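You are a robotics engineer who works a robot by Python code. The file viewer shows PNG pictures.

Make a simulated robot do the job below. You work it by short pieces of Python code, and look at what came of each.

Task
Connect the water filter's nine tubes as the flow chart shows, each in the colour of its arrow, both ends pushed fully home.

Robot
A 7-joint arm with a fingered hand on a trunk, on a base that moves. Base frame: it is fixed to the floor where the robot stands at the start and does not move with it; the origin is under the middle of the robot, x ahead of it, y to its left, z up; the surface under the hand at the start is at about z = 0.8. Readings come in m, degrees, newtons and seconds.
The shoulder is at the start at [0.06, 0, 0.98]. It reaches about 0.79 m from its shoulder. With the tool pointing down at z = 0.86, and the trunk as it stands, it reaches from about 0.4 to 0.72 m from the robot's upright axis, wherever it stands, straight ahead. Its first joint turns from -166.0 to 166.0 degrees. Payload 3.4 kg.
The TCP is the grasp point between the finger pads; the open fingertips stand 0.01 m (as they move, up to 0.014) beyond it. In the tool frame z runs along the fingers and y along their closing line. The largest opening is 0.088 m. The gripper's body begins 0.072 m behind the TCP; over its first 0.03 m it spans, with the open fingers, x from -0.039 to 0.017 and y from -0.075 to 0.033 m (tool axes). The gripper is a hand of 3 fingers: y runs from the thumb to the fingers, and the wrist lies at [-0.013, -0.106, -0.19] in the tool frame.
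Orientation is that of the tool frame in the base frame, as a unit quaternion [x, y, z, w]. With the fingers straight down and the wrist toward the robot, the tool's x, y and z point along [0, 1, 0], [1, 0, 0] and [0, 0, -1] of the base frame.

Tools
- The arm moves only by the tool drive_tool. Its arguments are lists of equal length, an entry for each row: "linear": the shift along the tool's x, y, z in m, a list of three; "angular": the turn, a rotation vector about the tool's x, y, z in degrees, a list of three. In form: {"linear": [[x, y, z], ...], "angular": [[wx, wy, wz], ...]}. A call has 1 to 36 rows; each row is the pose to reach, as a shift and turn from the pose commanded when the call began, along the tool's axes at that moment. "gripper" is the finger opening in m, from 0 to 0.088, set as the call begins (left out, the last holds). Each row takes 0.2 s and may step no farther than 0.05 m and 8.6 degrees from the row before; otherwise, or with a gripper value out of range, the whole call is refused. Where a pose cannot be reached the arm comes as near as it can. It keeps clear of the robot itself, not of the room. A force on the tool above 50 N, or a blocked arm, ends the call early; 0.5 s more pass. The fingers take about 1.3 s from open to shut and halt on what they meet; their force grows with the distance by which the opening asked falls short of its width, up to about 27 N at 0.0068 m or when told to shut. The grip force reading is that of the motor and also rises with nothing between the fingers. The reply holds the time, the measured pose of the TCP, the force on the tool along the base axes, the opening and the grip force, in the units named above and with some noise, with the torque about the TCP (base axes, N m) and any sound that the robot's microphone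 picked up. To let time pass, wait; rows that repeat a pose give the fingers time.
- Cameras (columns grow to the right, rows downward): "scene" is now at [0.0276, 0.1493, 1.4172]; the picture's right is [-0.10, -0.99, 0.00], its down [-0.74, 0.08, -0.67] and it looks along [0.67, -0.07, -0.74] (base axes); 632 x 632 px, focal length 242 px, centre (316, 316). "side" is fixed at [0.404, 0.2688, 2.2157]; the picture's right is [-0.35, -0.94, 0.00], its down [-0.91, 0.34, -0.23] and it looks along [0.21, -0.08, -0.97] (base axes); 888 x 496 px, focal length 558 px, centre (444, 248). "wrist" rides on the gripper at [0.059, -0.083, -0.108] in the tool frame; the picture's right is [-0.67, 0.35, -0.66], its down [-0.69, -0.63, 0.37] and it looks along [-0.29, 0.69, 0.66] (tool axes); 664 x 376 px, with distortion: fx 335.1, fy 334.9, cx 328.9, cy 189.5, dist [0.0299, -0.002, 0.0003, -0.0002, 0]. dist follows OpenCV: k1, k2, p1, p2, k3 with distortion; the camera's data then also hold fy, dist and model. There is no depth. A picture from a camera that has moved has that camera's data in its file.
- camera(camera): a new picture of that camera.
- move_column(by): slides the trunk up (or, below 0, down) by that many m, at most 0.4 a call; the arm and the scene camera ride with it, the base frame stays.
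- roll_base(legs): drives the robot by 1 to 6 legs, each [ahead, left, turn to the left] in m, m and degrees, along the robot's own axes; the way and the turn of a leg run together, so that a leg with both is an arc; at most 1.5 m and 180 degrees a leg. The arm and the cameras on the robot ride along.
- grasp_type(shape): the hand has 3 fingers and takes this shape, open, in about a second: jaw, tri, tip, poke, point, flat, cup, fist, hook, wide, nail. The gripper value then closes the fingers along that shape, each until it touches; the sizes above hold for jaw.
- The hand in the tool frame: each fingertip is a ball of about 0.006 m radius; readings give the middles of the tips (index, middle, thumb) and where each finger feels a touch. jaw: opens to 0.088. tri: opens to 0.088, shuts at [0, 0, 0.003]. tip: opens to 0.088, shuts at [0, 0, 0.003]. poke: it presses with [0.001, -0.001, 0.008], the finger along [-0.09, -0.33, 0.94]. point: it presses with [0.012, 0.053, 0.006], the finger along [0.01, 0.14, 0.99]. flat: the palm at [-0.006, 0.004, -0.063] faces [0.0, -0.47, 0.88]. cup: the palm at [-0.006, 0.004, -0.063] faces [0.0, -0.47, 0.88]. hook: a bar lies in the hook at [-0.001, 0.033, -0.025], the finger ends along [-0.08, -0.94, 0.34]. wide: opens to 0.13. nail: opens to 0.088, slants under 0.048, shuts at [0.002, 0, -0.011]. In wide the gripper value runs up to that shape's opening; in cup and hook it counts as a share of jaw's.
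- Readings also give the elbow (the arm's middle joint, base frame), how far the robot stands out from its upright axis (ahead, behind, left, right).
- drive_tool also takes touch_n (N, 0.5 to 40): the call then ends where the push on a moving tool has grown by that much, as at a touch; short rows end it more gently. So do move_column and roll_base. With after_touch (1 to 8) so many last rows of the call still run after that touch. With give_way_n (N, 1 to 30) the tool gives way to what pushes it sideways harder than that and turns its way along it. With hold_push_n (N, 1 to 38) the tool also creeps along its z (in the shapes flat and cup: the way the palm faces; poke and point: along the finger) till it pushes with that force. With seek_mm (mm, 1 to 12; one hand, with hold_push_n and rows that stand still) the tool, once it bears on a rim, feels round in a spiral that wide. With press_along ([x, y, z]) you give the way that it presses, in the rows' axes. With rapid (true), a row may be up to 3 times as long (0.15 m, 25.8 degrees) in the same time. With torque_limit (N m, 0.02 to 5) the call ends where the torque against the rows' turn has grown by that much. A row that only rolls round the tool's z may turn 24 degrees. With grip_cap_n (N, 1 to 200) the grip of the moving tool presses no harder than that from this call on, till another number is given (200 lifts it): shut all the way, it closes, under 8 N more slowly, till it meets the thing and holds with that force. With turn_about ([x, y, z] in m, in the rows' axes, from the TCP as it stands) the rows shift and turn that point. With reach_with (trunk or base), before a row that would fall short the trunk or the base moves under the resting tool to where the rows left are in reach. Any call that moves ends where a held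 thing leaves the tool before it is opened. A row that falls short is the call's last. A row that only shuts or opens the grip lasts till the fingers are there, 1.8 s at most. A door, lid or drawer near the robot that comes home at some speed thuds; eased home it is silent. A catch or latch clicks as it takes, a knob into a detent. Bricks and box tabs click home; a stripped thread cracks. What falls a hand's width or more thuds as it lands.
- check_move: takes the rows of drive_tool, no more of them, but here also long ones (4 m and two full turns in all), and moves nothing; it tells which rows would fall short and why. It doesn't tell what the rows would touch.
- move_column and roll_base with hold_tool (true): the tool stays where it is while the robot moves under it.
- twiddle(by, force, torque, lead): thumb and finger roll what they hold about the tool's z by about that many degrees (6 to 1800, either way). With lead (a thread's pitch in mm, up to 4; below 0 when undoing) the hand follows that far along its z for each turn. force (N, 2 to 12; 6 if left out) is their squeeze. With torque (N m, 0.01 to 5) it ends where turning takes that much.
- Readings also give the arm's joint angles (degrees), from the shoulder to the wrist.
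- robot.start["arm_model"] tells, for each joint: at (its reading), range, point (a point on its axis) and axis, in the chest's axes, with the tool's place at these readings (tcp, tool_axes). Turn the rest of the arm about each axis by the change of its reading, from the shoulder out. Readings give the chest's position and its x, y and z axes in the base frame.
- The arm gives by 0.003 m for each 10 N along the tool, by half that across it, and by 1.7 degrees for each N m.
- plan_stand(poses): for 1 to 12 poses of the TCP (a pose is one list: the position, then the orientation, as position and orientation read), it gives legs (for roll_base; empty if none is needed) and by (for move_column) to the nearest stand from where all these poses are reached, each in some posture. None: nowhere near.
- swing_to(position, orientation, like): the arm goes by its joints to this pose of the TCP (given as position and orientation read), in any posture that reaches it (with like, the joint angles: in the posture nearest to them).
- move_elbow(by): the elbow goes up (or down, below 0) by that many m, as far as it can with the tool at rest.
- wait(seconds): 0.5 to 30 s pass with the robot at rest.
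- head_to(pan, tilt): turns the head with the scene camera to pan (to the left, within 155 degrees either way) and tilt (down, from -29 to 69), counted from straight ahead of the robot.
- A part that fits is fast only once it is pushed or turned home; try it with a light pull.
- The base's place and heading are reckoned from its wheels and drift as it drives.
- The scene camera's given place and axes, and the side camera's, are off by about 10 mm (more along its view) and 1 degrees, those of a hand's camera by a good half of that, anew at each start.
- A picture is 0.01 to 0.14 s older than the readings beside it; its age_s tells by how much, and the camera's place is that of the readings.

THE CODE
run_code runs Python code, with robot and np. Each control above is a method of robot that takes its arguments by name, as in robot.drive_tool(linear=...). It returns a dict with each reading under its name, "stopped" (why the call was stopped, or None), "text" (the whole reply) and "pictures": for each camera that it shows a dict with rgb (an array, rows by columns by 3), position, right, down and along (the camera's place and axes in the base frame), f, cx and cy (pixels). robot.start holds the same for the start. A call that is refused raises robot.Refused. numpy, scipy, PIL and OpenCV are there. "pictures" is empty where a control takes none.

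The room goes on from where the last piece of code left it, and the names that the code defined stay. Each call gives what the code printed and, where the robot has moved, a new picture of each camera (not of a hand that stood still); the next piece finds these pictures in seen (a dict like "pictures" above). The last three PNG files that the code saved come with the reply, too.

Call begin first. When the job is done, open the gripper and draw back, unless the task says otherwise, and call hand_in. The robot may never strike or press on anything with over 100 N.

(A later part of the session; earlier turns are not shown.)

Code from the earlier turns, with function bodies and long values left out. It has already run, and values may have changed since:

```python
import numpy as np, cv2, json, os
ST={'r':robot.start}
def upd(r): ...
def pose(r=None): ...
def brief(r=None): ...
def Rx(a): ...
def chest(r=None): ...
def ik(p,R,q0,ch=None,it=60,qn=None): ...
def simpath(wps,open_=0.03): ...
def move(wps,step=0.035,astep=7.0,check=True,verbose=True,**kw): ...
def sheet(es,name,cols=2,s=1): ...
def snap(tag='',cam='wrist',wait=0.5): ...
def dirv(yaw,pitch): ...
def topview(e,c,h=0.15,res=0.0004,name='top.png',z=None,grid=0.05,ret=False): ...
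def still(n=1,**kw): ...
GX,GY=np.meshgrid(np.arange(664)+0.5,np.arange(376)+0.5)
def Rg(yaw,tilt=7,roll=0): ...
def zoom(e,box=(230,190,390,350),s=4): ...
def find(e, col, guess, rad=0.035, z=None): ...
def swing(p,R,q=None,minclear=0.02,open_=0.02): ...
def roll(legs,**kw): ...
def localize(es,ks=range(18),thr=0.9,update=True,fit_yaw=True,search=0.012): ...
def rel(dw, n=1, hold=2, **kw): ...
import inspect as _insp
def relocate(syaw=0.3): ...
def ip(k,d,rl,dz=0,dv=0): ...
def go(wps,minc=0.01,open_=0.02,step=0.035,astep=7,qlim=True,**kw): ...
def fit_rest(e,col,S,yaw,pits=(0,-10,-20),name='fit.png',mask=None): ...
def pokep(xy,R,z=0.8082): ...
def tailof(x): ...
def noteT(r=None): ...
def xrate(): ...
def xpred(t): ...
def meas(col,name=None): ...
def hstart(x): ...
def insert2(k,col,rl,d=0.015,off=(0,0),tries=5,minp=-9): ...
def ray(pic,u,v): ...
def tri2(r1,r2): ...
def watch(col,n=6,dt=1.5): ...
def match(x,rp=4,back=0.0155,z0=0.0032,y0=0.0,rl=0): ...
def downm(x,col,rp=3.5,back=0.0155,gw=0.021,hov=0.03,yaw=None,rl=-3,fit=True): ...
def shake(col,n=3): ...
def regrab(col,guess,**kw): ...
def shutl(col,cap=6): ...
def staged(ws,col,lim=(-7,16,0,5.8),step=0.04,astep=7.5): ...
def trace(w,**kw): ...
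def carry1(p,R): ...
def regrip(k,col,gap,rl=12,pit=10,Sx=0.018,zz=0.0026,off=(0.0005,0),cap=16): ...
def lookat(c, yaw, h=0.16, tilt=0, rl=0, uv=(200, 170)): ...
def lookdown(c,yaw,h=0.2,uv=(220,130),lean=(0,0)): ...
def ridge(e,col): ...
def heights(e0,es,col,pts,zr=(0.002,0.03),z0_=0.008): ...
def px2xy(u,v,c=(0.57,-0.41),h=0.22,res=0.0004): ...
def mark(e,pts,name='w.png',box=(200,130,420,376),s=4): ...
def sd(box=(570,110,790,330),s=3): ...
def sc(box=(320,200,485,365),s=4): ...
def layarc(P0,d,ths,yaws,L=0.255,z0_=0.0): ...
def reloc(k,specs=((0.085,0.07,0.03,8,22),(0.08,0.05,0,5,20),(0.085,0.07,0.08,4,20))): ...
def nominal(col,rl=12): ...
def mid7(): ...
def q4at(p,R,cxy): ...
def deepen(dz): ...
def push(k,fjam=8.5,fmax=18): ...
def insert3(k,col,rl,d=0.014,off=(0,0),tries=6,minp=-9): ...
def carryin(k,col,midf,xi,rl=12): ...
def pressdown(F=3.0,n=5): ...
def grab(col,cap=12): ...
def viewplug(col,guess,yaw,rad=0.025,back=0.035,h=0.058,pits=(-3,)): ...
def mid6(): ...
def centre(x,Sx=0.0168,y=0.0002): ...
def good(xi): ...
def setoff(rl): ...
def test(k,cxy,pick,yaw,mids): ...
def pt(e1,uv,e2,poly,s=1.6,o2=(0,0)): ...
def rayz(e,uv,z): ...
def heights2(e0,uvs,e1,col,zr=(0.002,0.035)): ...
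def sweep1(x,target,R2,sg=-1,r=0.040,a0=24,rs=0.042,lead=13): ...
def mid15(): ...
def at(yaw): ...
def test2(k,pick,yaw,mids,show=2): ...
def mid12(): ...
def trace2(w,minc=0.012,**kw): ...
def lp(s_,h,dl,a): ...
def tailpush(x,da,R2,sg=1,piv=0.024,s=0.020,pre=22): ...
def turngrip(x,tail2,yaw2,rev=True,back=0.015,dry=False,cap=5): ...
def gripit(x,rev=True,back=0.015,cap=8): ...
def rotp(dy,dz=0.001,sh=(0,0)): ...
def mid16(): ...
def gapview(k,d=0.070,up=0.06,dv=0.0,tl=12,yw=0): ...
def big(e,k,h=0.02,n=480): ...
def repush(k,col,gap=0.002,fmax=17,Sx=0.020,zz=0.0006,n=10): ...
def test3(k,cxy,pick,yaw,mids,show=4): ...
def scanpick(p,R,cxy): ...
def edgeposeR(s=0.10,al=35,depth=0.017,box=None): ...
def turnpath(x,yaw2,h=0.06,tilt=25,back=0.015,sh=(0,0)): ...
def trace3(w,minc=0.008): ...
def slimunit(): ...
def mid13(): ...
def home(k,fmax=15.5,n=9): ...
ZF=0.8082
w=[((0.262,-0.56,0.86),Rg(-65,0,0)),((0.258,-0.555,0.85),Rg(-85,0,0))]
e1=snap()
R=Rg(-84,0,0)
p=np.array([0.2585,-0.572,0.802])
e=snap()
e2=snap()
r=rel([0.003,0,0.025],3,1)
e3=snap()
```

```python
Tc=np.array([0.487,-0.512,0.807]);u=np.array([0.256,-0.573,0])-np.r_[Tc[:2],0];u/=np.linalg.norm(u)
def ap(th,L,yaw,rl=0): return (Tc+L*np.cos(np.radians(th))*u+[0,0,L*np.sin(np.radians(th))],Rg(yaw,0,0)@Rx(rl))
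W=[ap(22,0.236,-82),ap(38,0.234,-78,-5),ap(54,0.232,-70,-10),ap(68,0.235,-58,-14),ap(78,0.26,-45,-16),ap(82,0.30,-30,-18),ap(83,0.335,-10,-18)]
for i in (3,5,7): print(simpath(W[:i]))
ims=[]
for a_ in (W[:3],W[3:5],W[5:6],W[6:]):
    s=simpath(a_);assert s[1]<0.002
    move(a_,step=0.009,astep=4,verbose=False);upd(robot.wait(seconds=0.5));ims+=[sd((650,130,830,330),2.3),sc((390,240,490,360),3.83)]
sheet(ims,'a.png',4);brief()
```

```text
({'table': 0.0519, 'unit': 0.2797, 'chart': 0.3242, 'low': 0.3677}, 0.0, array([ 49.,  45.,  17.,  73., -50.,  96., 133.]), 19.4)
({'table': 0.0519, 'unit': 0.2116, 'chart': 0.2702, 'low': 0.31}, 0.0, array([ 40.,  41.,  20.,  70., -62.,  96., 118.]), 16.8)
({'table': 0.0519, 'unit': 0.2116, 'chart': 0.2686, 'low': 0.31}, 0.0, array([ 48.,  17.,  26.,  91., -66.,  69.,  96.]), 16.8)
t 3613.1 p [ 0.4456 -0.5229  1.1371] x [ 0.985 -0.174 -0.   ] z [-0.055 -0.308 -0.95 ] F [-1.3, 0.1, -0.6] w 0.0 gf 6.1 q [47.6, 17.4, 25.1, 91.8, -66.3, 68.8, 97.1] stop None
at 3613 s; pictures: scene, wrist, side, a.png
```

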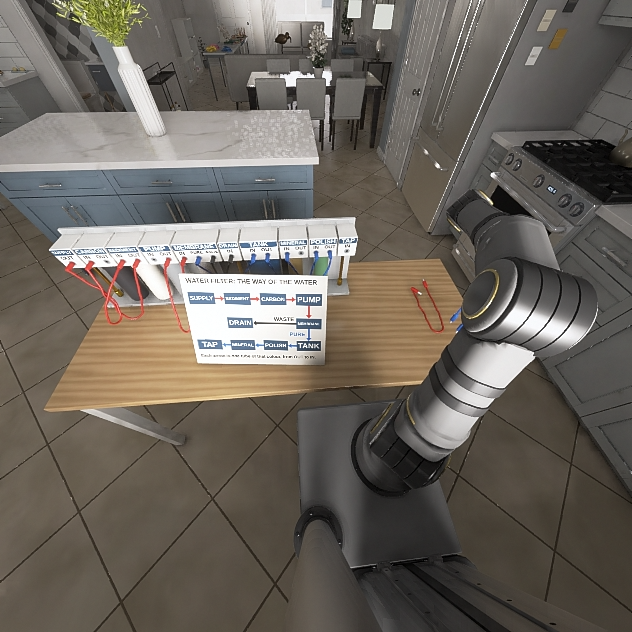

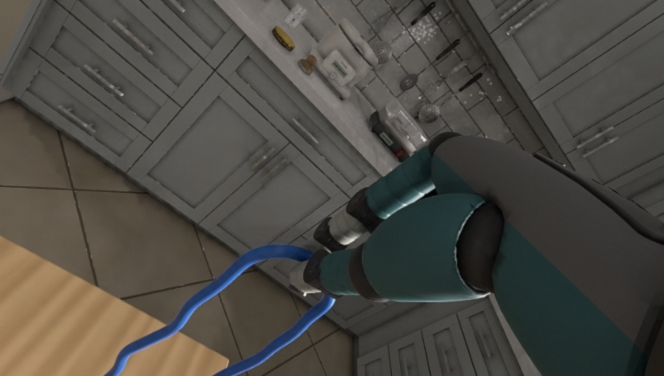

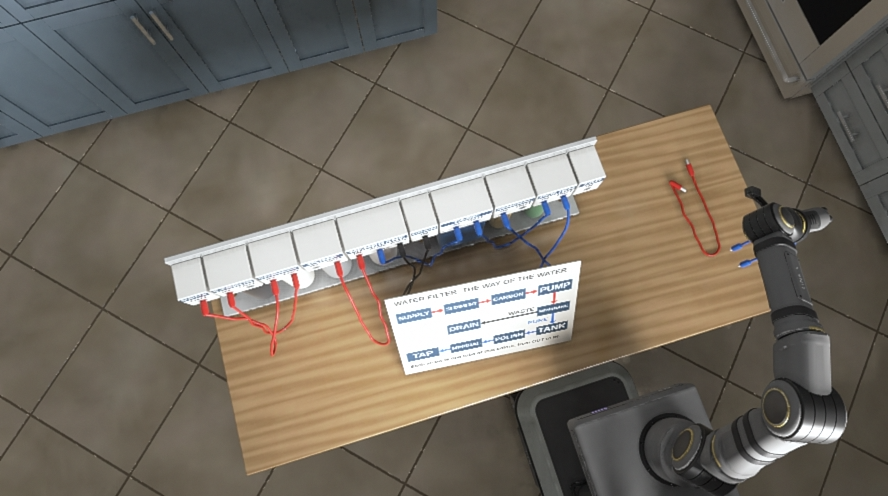

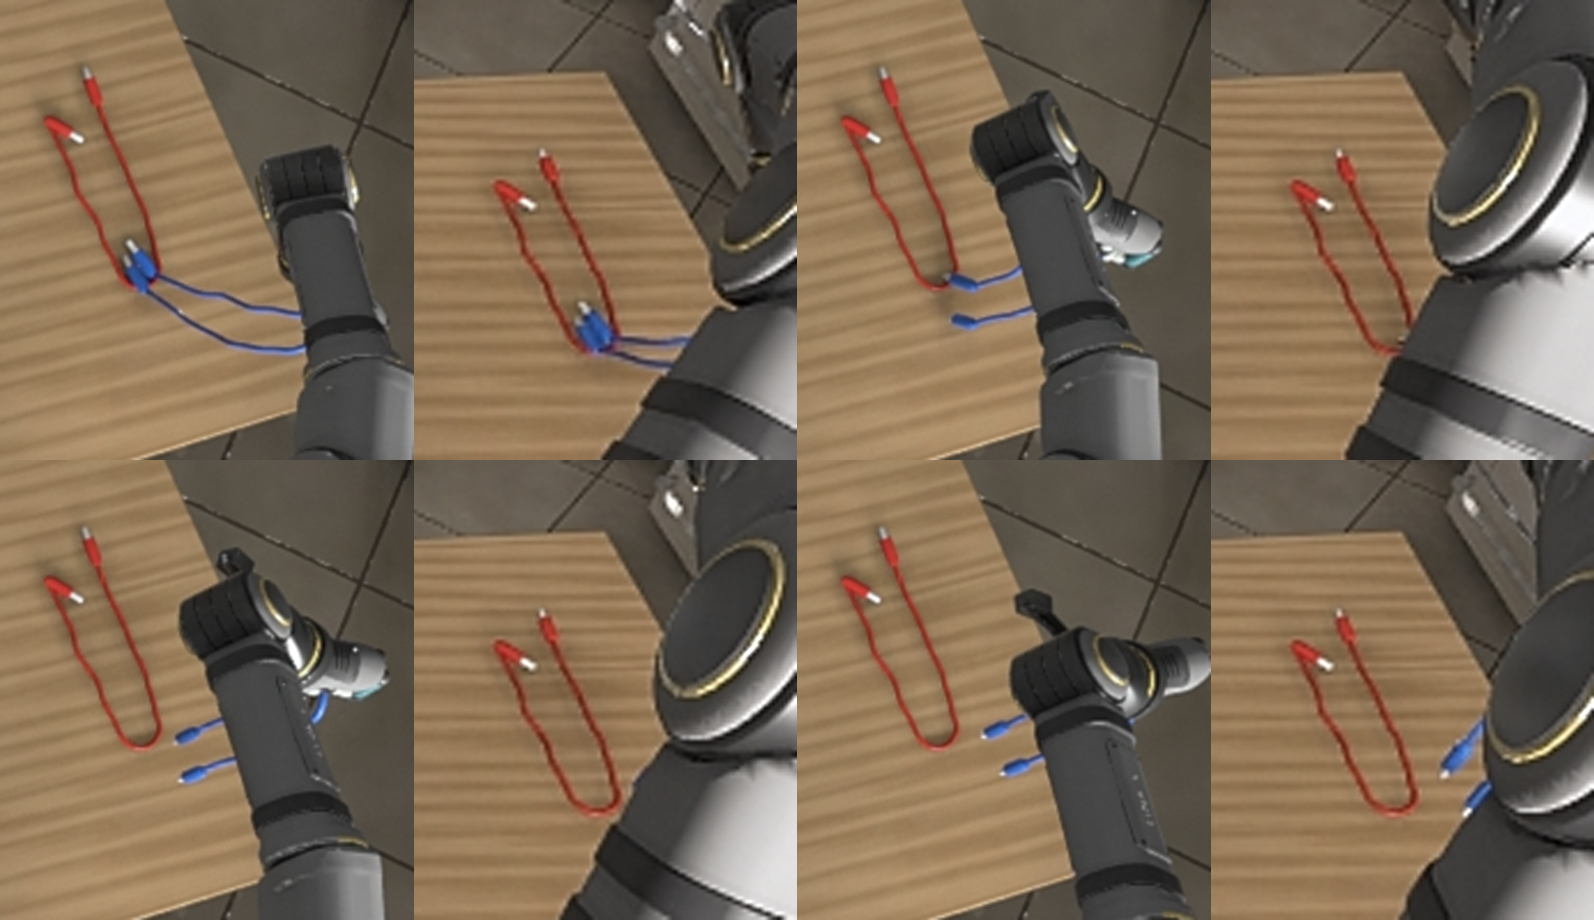

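```python
Tc=np.array([0.44,-0.355,0.807]);u=dirv(25,0);f=dirv(110,0)
def ap(th,L,yaw=115,rl=0): return (Tc+L*np.cos(np.radians(th))*u+[0,0,L*np.sin(np.radians(th))+0.002],Rg(yaw,0,0)@Rx(rl))
W0=[((0.47,-0.46,1.14),Rg(35,0,0)@Rx(-10)),((0.475,-0.43,1.135),Rg(80,0,0)),(np.r_[(Tc-f*0.065)[:2],1.115],Rg(115,0,0))]
W1=[(np.r_[(Tc-f*0.058)[:2],1.09],Rg(115,0,0)),(np.r_[(Tc-f*0.02)[:2],1.062],Rg(115,0,0)),(np.r_[Tc[:2],1.037],Rg(115,0,0))]
W2=[ap(t,0.227) for t in (78,64,50,36,22,10,3)]
print(simpath(W0),simpath(W0+W1),simpath(W0+W1+W2),sep='\n')
go(W0,qlim=False,step=0.012,astep=4.5);upd(robot.wait(seconds=2))
ims=[sd((620,170,820,340),2.6),sc((340,270,480,390),3.68)]
move(W1[:1],step=0.006,verbose=False);upd(robot.wait(seconds=0.5));ims+=[sd((620,170,820,340),2.6),sc((340,270,480,390),3.68)]
sheet(ims,'a.png',2);brief()
```

```text
({'table': 0.3074, 'unit': 0.2575, 'chart': 0.2775, 'low': 0.3404}, 0.0001, array([ 68.,  16.,  26.,  89.,  31.,  66., -82.]), 39.1)
({'table': 0.232, 'unit': 0.2319, 'chart': 0.2276, 'low': 0.2923}, 0.0001, array([ 69.,   8.,  28., 114.,  40.,  52., -93.]), 32.9)
({'table': 0.0159, 'unit': 0.0343, 'chart': 0.1181, 'low': 0.0651}, 0.0001, array([ 33.,  61.,  25.,  79.,  21.,  20., -72.]), 32.9)
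t 3624.0 p [ 0.4586 -0.4096  1.0887] x [-0.425  0.905  0.001] z [-0.003 -0.001 -1.   ] F [0.2, -0.1, -0.6] w 0.0 gf 6.0 q [70.0, 16.9, 28.4, 94.2, 30.8, 61.8, -84.2] stop None
at 3624 s; pictures: scene, wrist, side, a.png
```

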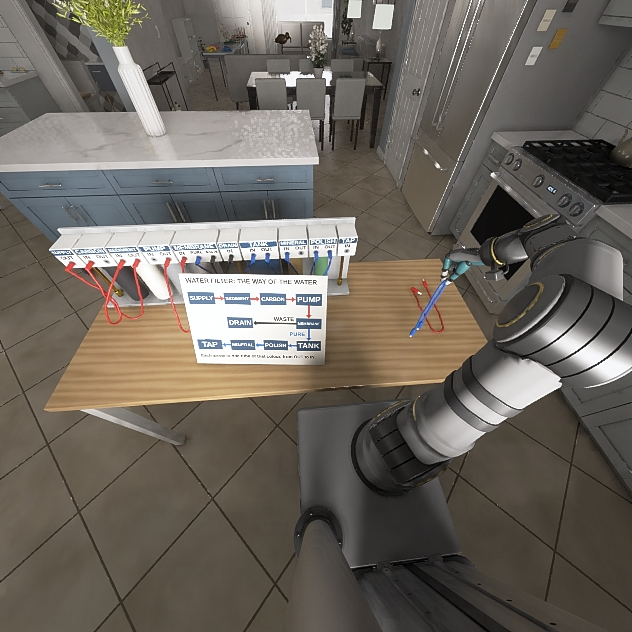

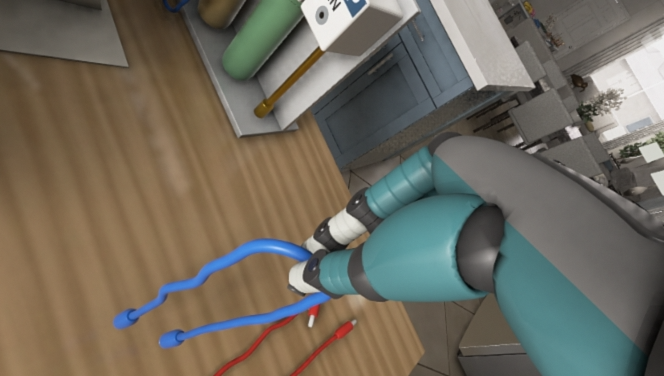

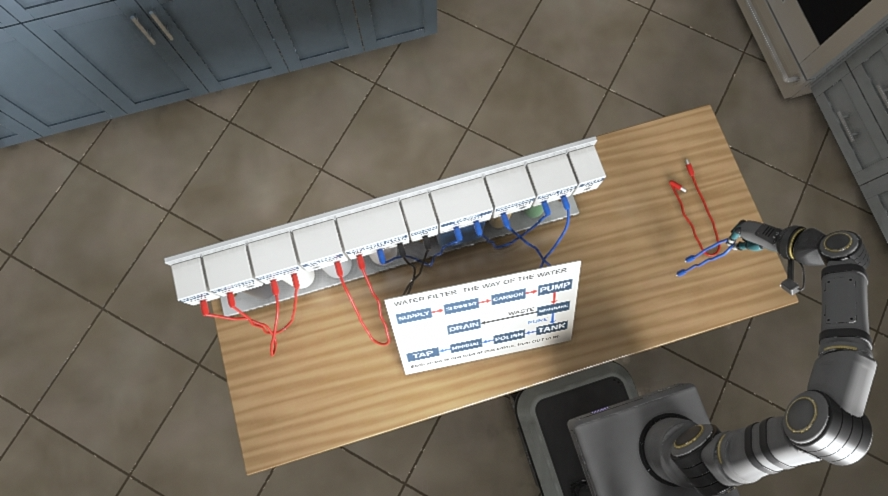

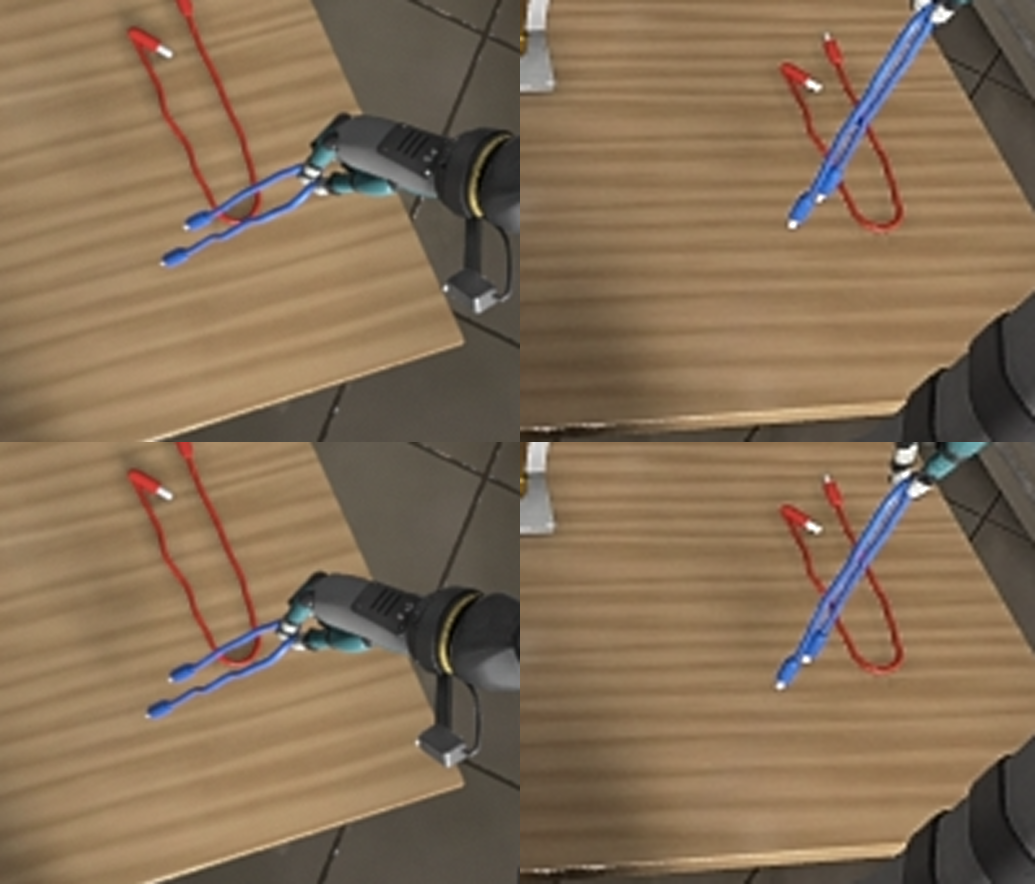

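```python
ims=[]
for a_ in W1[1:]:
    move([a_],step=0.004,verbose=False);e=snap();ims+=[zoom(e,(60,200,360,376),2.2)]
sheet(ims,'a.png',2);topview(e,(0.45,-0.39),h=0.08,res=0.00025,grid=0.02)
```

```text
at 3632 s; pictures: scene, wrist, side, a.png, top.png
```

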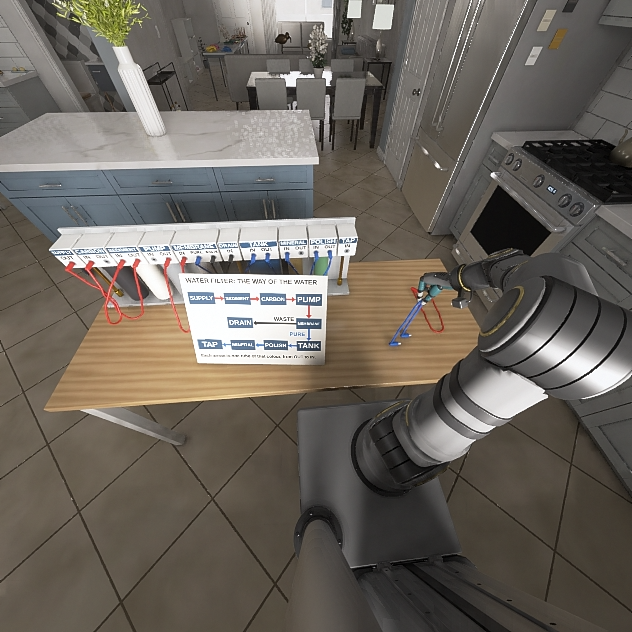

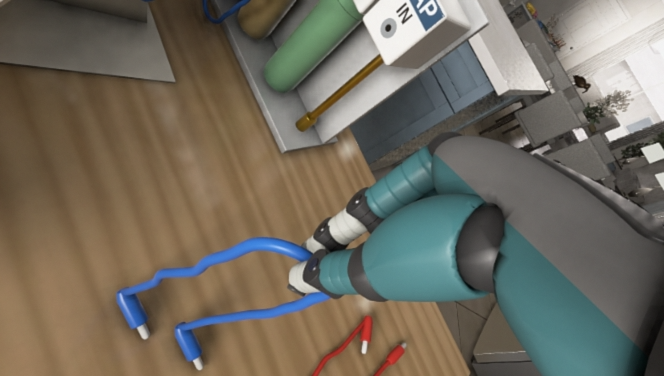

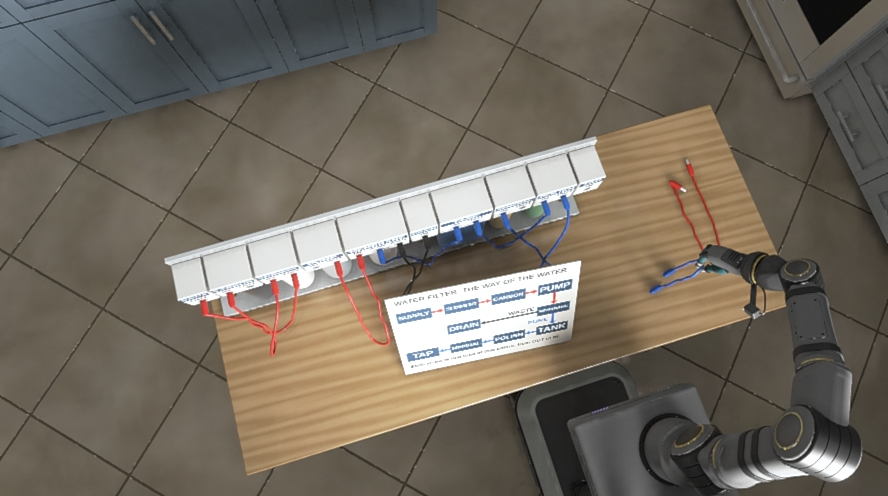

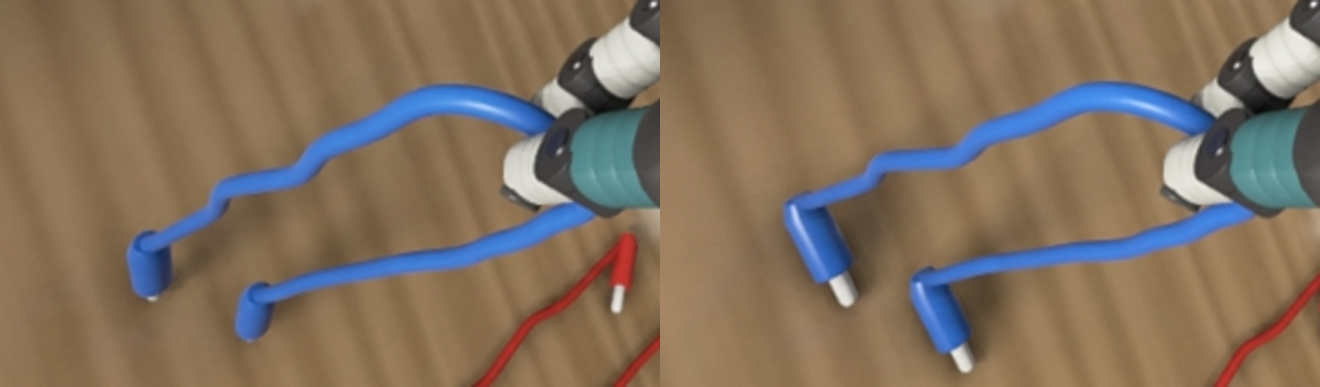

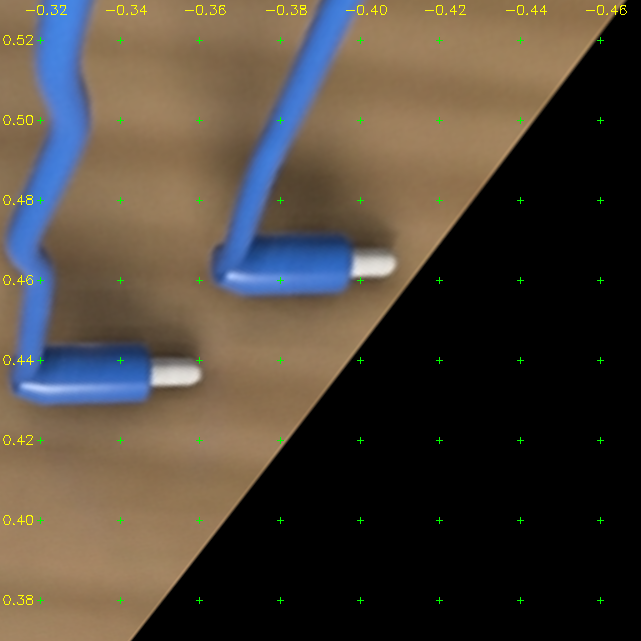

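```python
Tc=np.array([0.447,-0.345,0.807]);u=dirv(23,0)
W2=[ap(t,0.221) for t in (80,66,52,38,24,12,4,1.5)]
s=simpath(W2);print(s);assert s[1]<0.002 and min(s[0].values())>0.003
move(W2[:4],step=0.008,verbose=False);ims=[sd((580,170,780,340),2.6)]
move(W2[4:],step=0.008,verbose=False);ims+=[sd((580,170,780,340),2.6)];e=snap()
still(3,gripper=0.018);e2=snap();rel([0,0,0.03],3,0);e3=snap()
sheet(ims,'a.png',2);sheet([zoom(e_,(180,150,420,376),2) for e_ in (e,e2,e3)],'b.png',3);brief()
```

```text
({'table': 0.0098, 'unit': 0.0301, 'chart': 0.1178, 'low': 0.0626}, 0.0001, array([ 33.,  63.,  25.,  77.,  20.,  20., -71.]), 34.3)
t 3645.9 p [ 0.6477 -0.2622  0.8466] x [-0.421  0.907  0.   ] z [-0.007 -0.003 -1.   ] F [0.2, -0.1, 0.0] w 0.0187 gf 0.1 q [32.7, 57.8, 24.2, 79.2, 20.4, 22.5, -68.8] stop None
at 3646 s; pictures: scene, wrist, side, a.png, b.png
```

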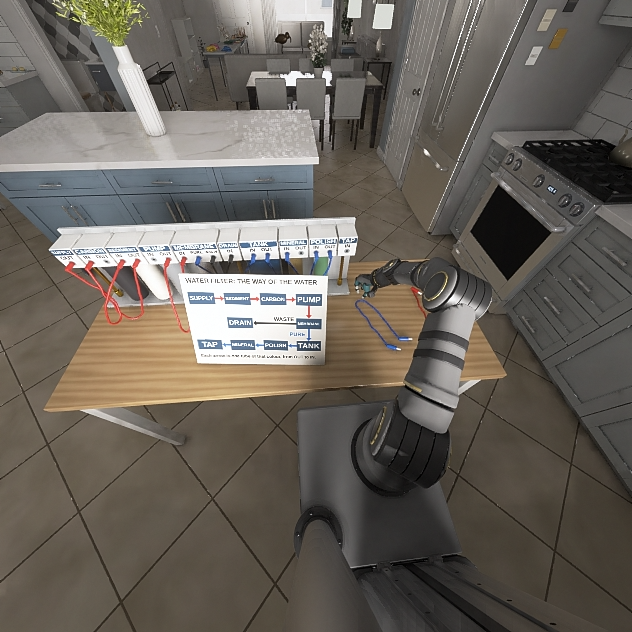

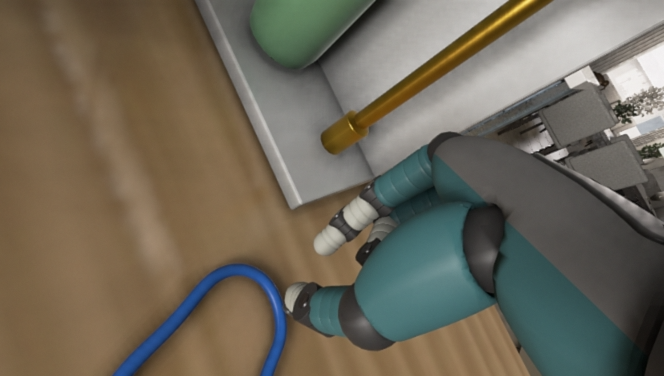

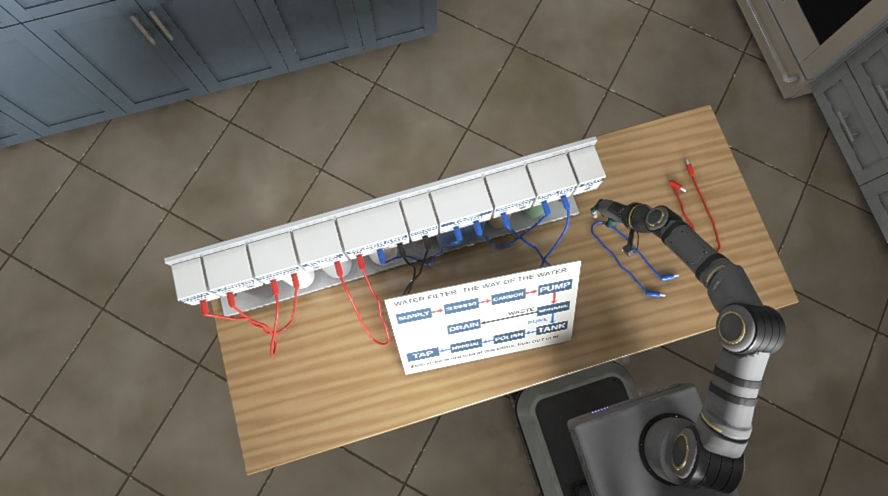

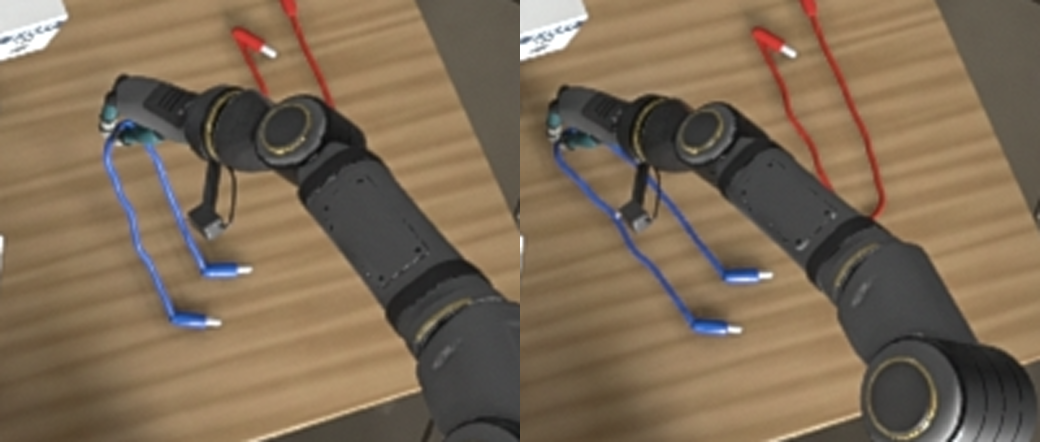

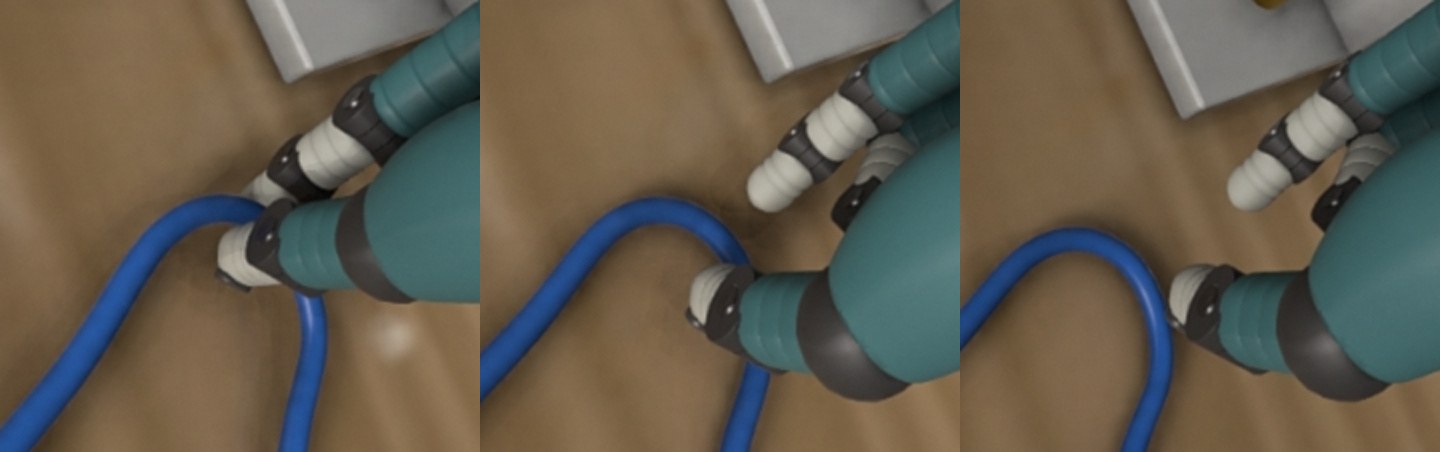

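```python
go([((0.60,-0.29,0.89),Rg(100,3,0))],qlim=False);upd(robot.grasp_type(shape='jaw'));still(3,gripper=0.021)
w=[((0.50,-0.39,0.89),Rg(80,5,0)),((0.44,-0.42,0.875),Rg(72,5,0))];print(simpath(w));go(w,qlim=False)
e=snap();topview(e,(0.45,-0.36),h=0.08,res=0.00025,grid=0.02)
b=find(e,'b',(0.448,-0.395),rad=0.02);print(b);x=fit_rest(e,'b',b[1:3],b[3],pits=(-2,),mask=GX<352);print(tailof(x));brief()
turngrip(x,tailof(x)[:2],-58,dry=True)
```

```text
({'table': 0.0692, 'unit': 0.0974, 'chart': 0.1337, 'low': 0.1443}, 0.0, array([ 86.,  39.,  43., 121.,  34.,   2., -73.]), 25.8)
(1.7976711988449097, np.float64(0.4495), np.float64(-0.391), -96)
  [  0.4494  -0.3905   0.8075 -99.5266   0.5337] -> [  0.4498  -0.3907   0.807  -99.2438   0.4893] res 0.49 w 0.98 c 26.7 low 0.0
in hand S [26.8  0.7 71.5] yaw 171.4 pitch -5.5
[ 0.4552 -0.3571  0.8068]
t 3652.5 p [ 0.4395 -0.4216  0.8756] x [0.304 0.949 0.089] z [ 0.027  0.084 -0.996] F [0.8, -0.8, -0.2] w 0.0222 gf 0.1 q [85.6, 38.7, 43.4, 120.9, 32.5, 1.9, -71.1] stop None
41.24379268879028 ({'table': 0.0045, 'unit': 0.2454, 'chart': 0.2013, 'low': 0.2698}, 0.0, array([ 76.,  59.,  40., 101.,   9.,  28., -94.]), 23.8)
at 3653 s; pictures: scene, wrist, side, top.png, fit.png
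```

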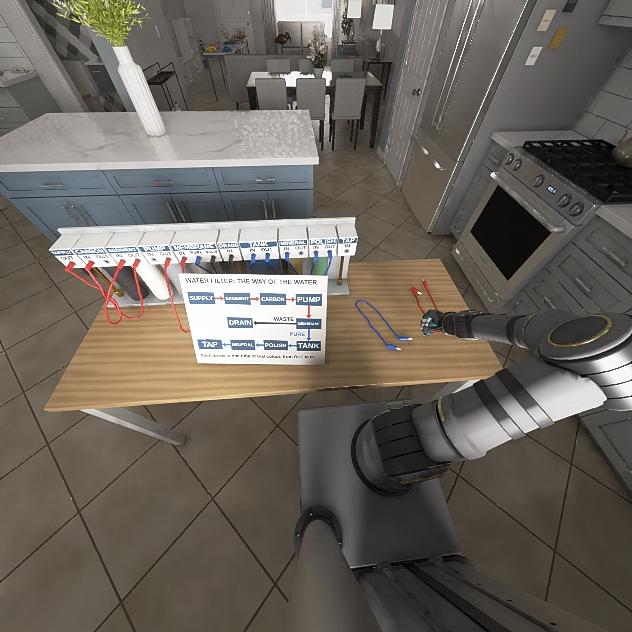

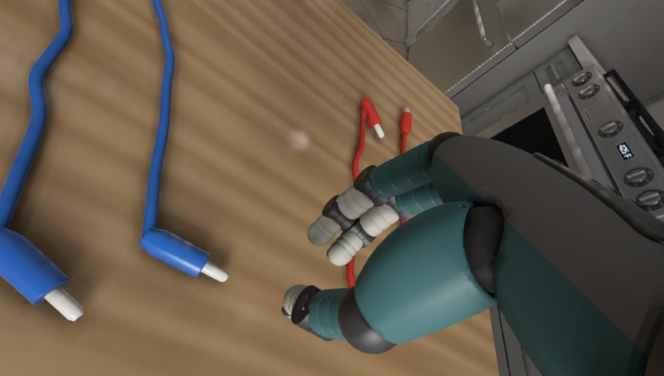

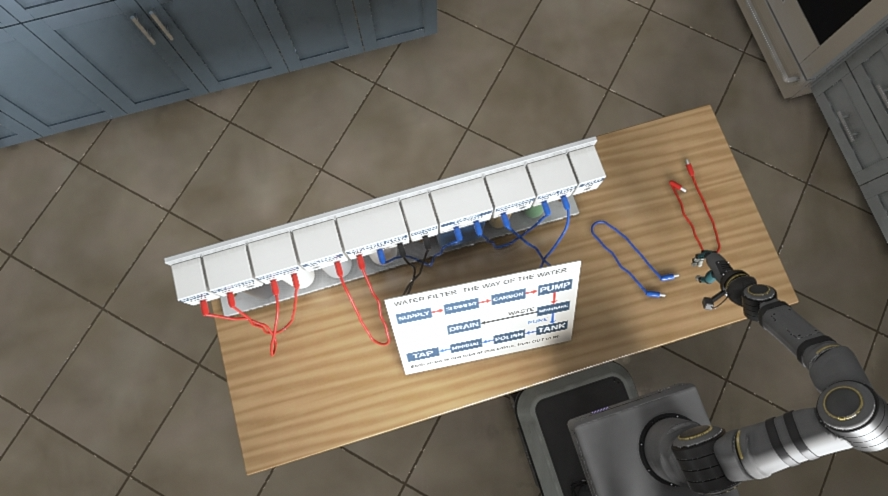

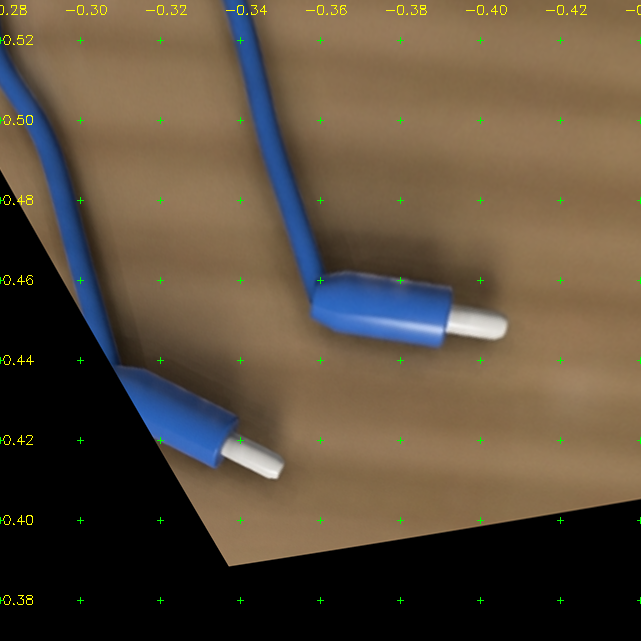

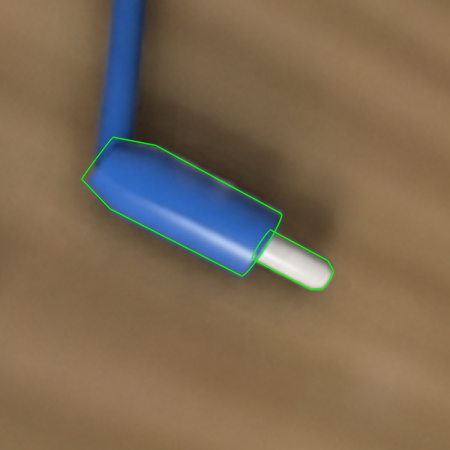

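```python
e=turngrip(x,tailof(x)[:2],-64,back=0.0135)
topview(e,(0.46,-0.36),h=0.07,res=0.0002,grid=0.02);brief()
```

```text
35.24379268879028 ({'table': 0.0045, 'unit': 0.2491, 'chart': 0.2028, 'low': 0.2727}, 0.0, array([ 77.,  58.,  40., 104.,  11.,  23., -92.]), 24.0)
z 0.8108
[[0.0061, 0.0073, 0.0022], [-0.0108, 0.0055, 0.0052], [0.0, -0.0075, 0.0032]] 0.0081
t 3666.6 p [ 0.4641 -0.3755  0.8396] x [-0.439  0.897  0.05 ] z [-0.025  0.044 -0.999] F [-0.3, -0.1, -0.4] w 0.0217 gf 0.0 q [78.5, 53.5, 42.3, 105.6, 9.1, 25.4, -87.5] stop None
at 3667 s; pictures: scene, wrist, side, a.png, top.png
```

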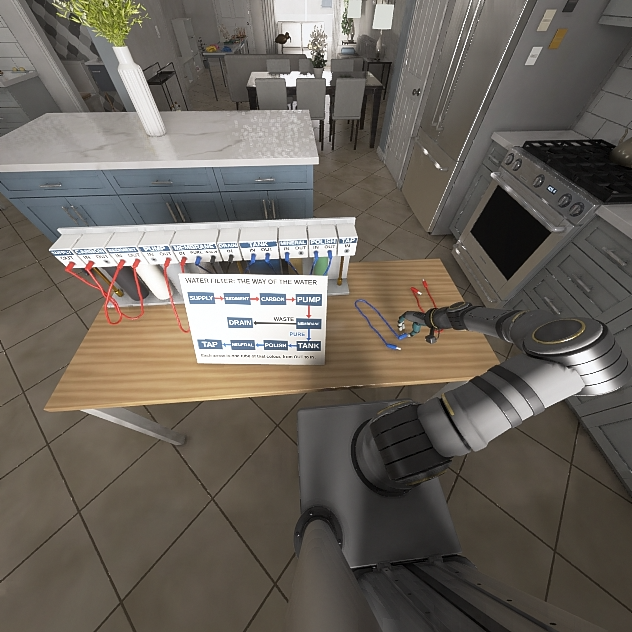

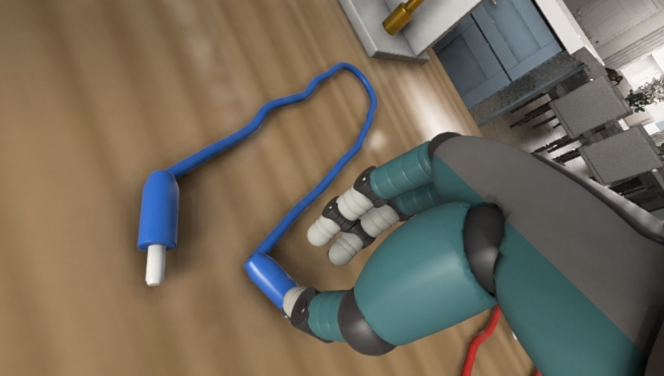

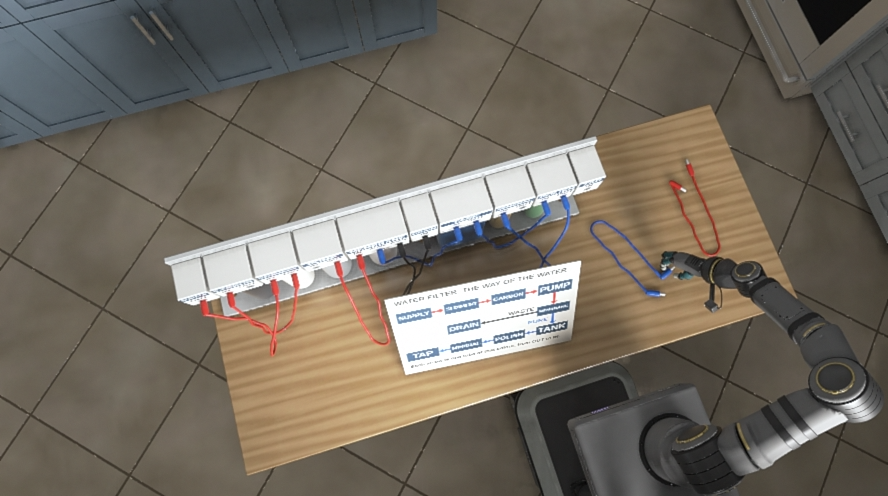

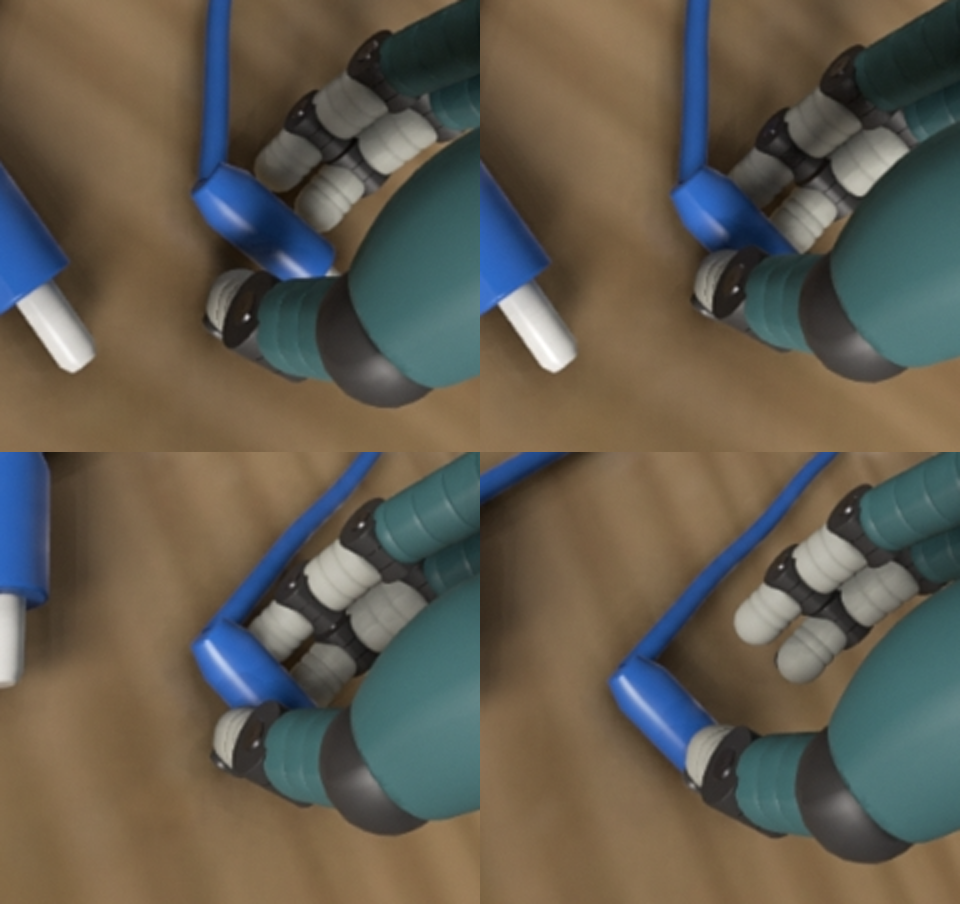

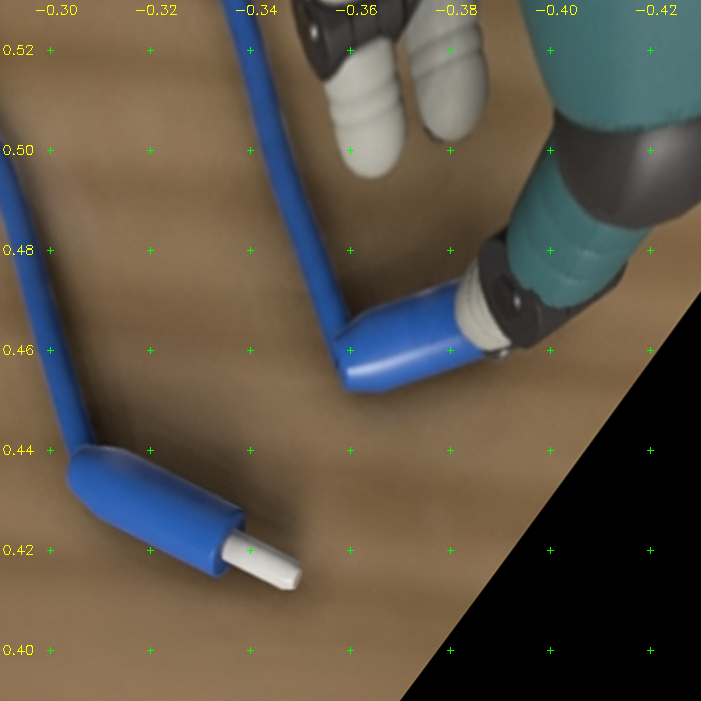

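```python
w=[((0.48,-0.37,0.95),Rg(100,3,0)),((0.52,-0.34,1.10),Rg(50,3,0))];print(simpath(w));go(w,qlim=False)
p=np.array([0.52,-0.27,1.18]);R=Rg(-10,5,0)
swing(p,R,q=ik(p,R,[5,13,5,83,-39,85,101])[0])
roll([[0.009,0.0,0]])
nominal('b');cxy=chest()[0][:2];print(q4at(*ip(17,-0.018,12),cxy))
mids=[((0.47,-0.372,0.87),-64,0),((0.52,-0.345,0.98),-42,2),((0.585,-0.28,1.04),-16,8)]
test3(17,cxy,(0.462,-0.375),-70,mids)
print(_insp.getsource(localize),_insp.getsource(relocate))
```

```text
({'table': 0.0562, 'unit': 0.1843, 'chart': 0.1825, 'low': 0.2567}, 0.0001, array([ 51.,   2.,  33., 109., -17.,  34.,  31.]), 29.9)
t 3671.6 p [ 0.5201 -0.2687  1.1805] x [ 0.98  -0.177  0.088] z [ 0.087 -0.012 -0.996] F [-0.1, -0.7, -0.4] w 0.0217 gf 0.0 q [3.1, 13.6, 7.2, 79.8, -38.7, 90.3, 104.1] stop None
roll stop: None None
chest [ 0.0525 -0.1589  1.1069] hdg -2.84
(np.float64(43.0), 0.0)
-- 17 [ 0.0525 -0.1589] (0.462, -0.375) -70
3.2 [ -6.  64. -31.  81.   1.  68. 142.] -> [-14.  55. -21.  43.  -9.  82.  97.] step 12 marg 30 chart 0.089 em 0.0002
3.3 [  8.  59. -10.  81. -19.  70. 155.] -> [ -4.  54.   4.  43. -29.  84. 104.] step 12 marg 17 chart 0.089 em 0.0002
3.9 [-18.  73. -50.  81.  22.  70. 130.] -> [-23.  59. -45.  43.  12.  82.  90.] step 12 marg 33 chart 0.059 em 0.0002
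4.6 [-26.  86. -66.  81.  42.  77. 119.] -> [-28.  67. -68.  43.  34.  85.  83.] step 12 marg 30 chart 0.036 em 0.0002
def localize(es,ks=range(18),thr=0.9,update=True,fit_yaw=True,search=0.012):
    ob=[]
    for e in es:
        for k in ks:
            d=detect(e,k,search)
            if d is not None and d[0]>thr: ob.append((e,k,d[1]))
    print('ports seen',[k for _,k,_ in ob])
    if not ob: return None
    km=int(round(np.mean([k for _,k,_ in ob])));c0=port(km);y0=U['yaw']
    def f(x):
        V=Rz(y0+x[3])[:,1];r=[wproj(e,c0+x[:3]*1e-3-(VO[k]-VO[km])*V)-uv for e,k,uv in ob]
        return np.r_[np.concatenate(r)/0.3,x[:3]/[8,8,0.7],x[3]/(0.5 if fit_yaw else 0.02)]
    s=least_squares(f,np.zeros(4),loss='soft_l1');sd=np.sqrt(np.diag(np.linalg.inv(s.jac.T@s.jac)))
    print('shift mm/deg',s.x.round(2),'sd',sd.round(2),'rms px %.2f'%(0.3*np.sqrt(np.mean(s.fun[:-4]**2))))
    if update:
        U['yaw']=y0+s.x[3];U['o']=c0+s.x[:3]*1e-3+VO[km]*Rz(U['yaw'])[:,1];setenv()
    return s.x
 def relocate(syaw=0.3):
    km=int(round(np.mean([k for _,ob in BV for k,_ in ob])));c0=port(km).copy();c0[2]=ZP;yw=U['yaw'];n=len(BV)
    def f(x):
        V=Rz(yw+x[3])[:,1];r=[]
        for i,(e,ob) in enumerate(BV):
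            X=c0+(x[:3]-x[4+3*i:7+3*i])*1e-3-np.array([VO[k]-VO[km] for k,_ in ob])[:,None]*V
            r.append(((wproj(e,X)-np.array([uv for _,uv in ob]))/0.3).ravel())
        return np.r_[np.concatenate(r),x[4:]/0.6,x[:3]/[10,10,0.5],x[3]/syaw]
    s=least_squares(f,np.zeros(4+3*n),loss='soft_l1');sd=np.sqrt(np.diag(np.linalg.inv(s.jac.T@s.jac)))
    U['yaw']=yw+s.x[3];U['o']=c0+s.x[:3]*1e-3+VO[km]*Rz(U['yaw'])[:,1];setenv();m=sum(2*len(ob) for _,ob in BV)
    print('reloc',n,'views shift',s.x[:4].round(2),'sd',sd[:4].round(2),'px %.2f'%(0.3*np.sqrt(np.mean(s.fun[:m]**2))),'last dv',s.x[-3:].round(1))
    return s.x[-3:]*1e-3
at 3673 s; pictures: scene, wrist, side
```

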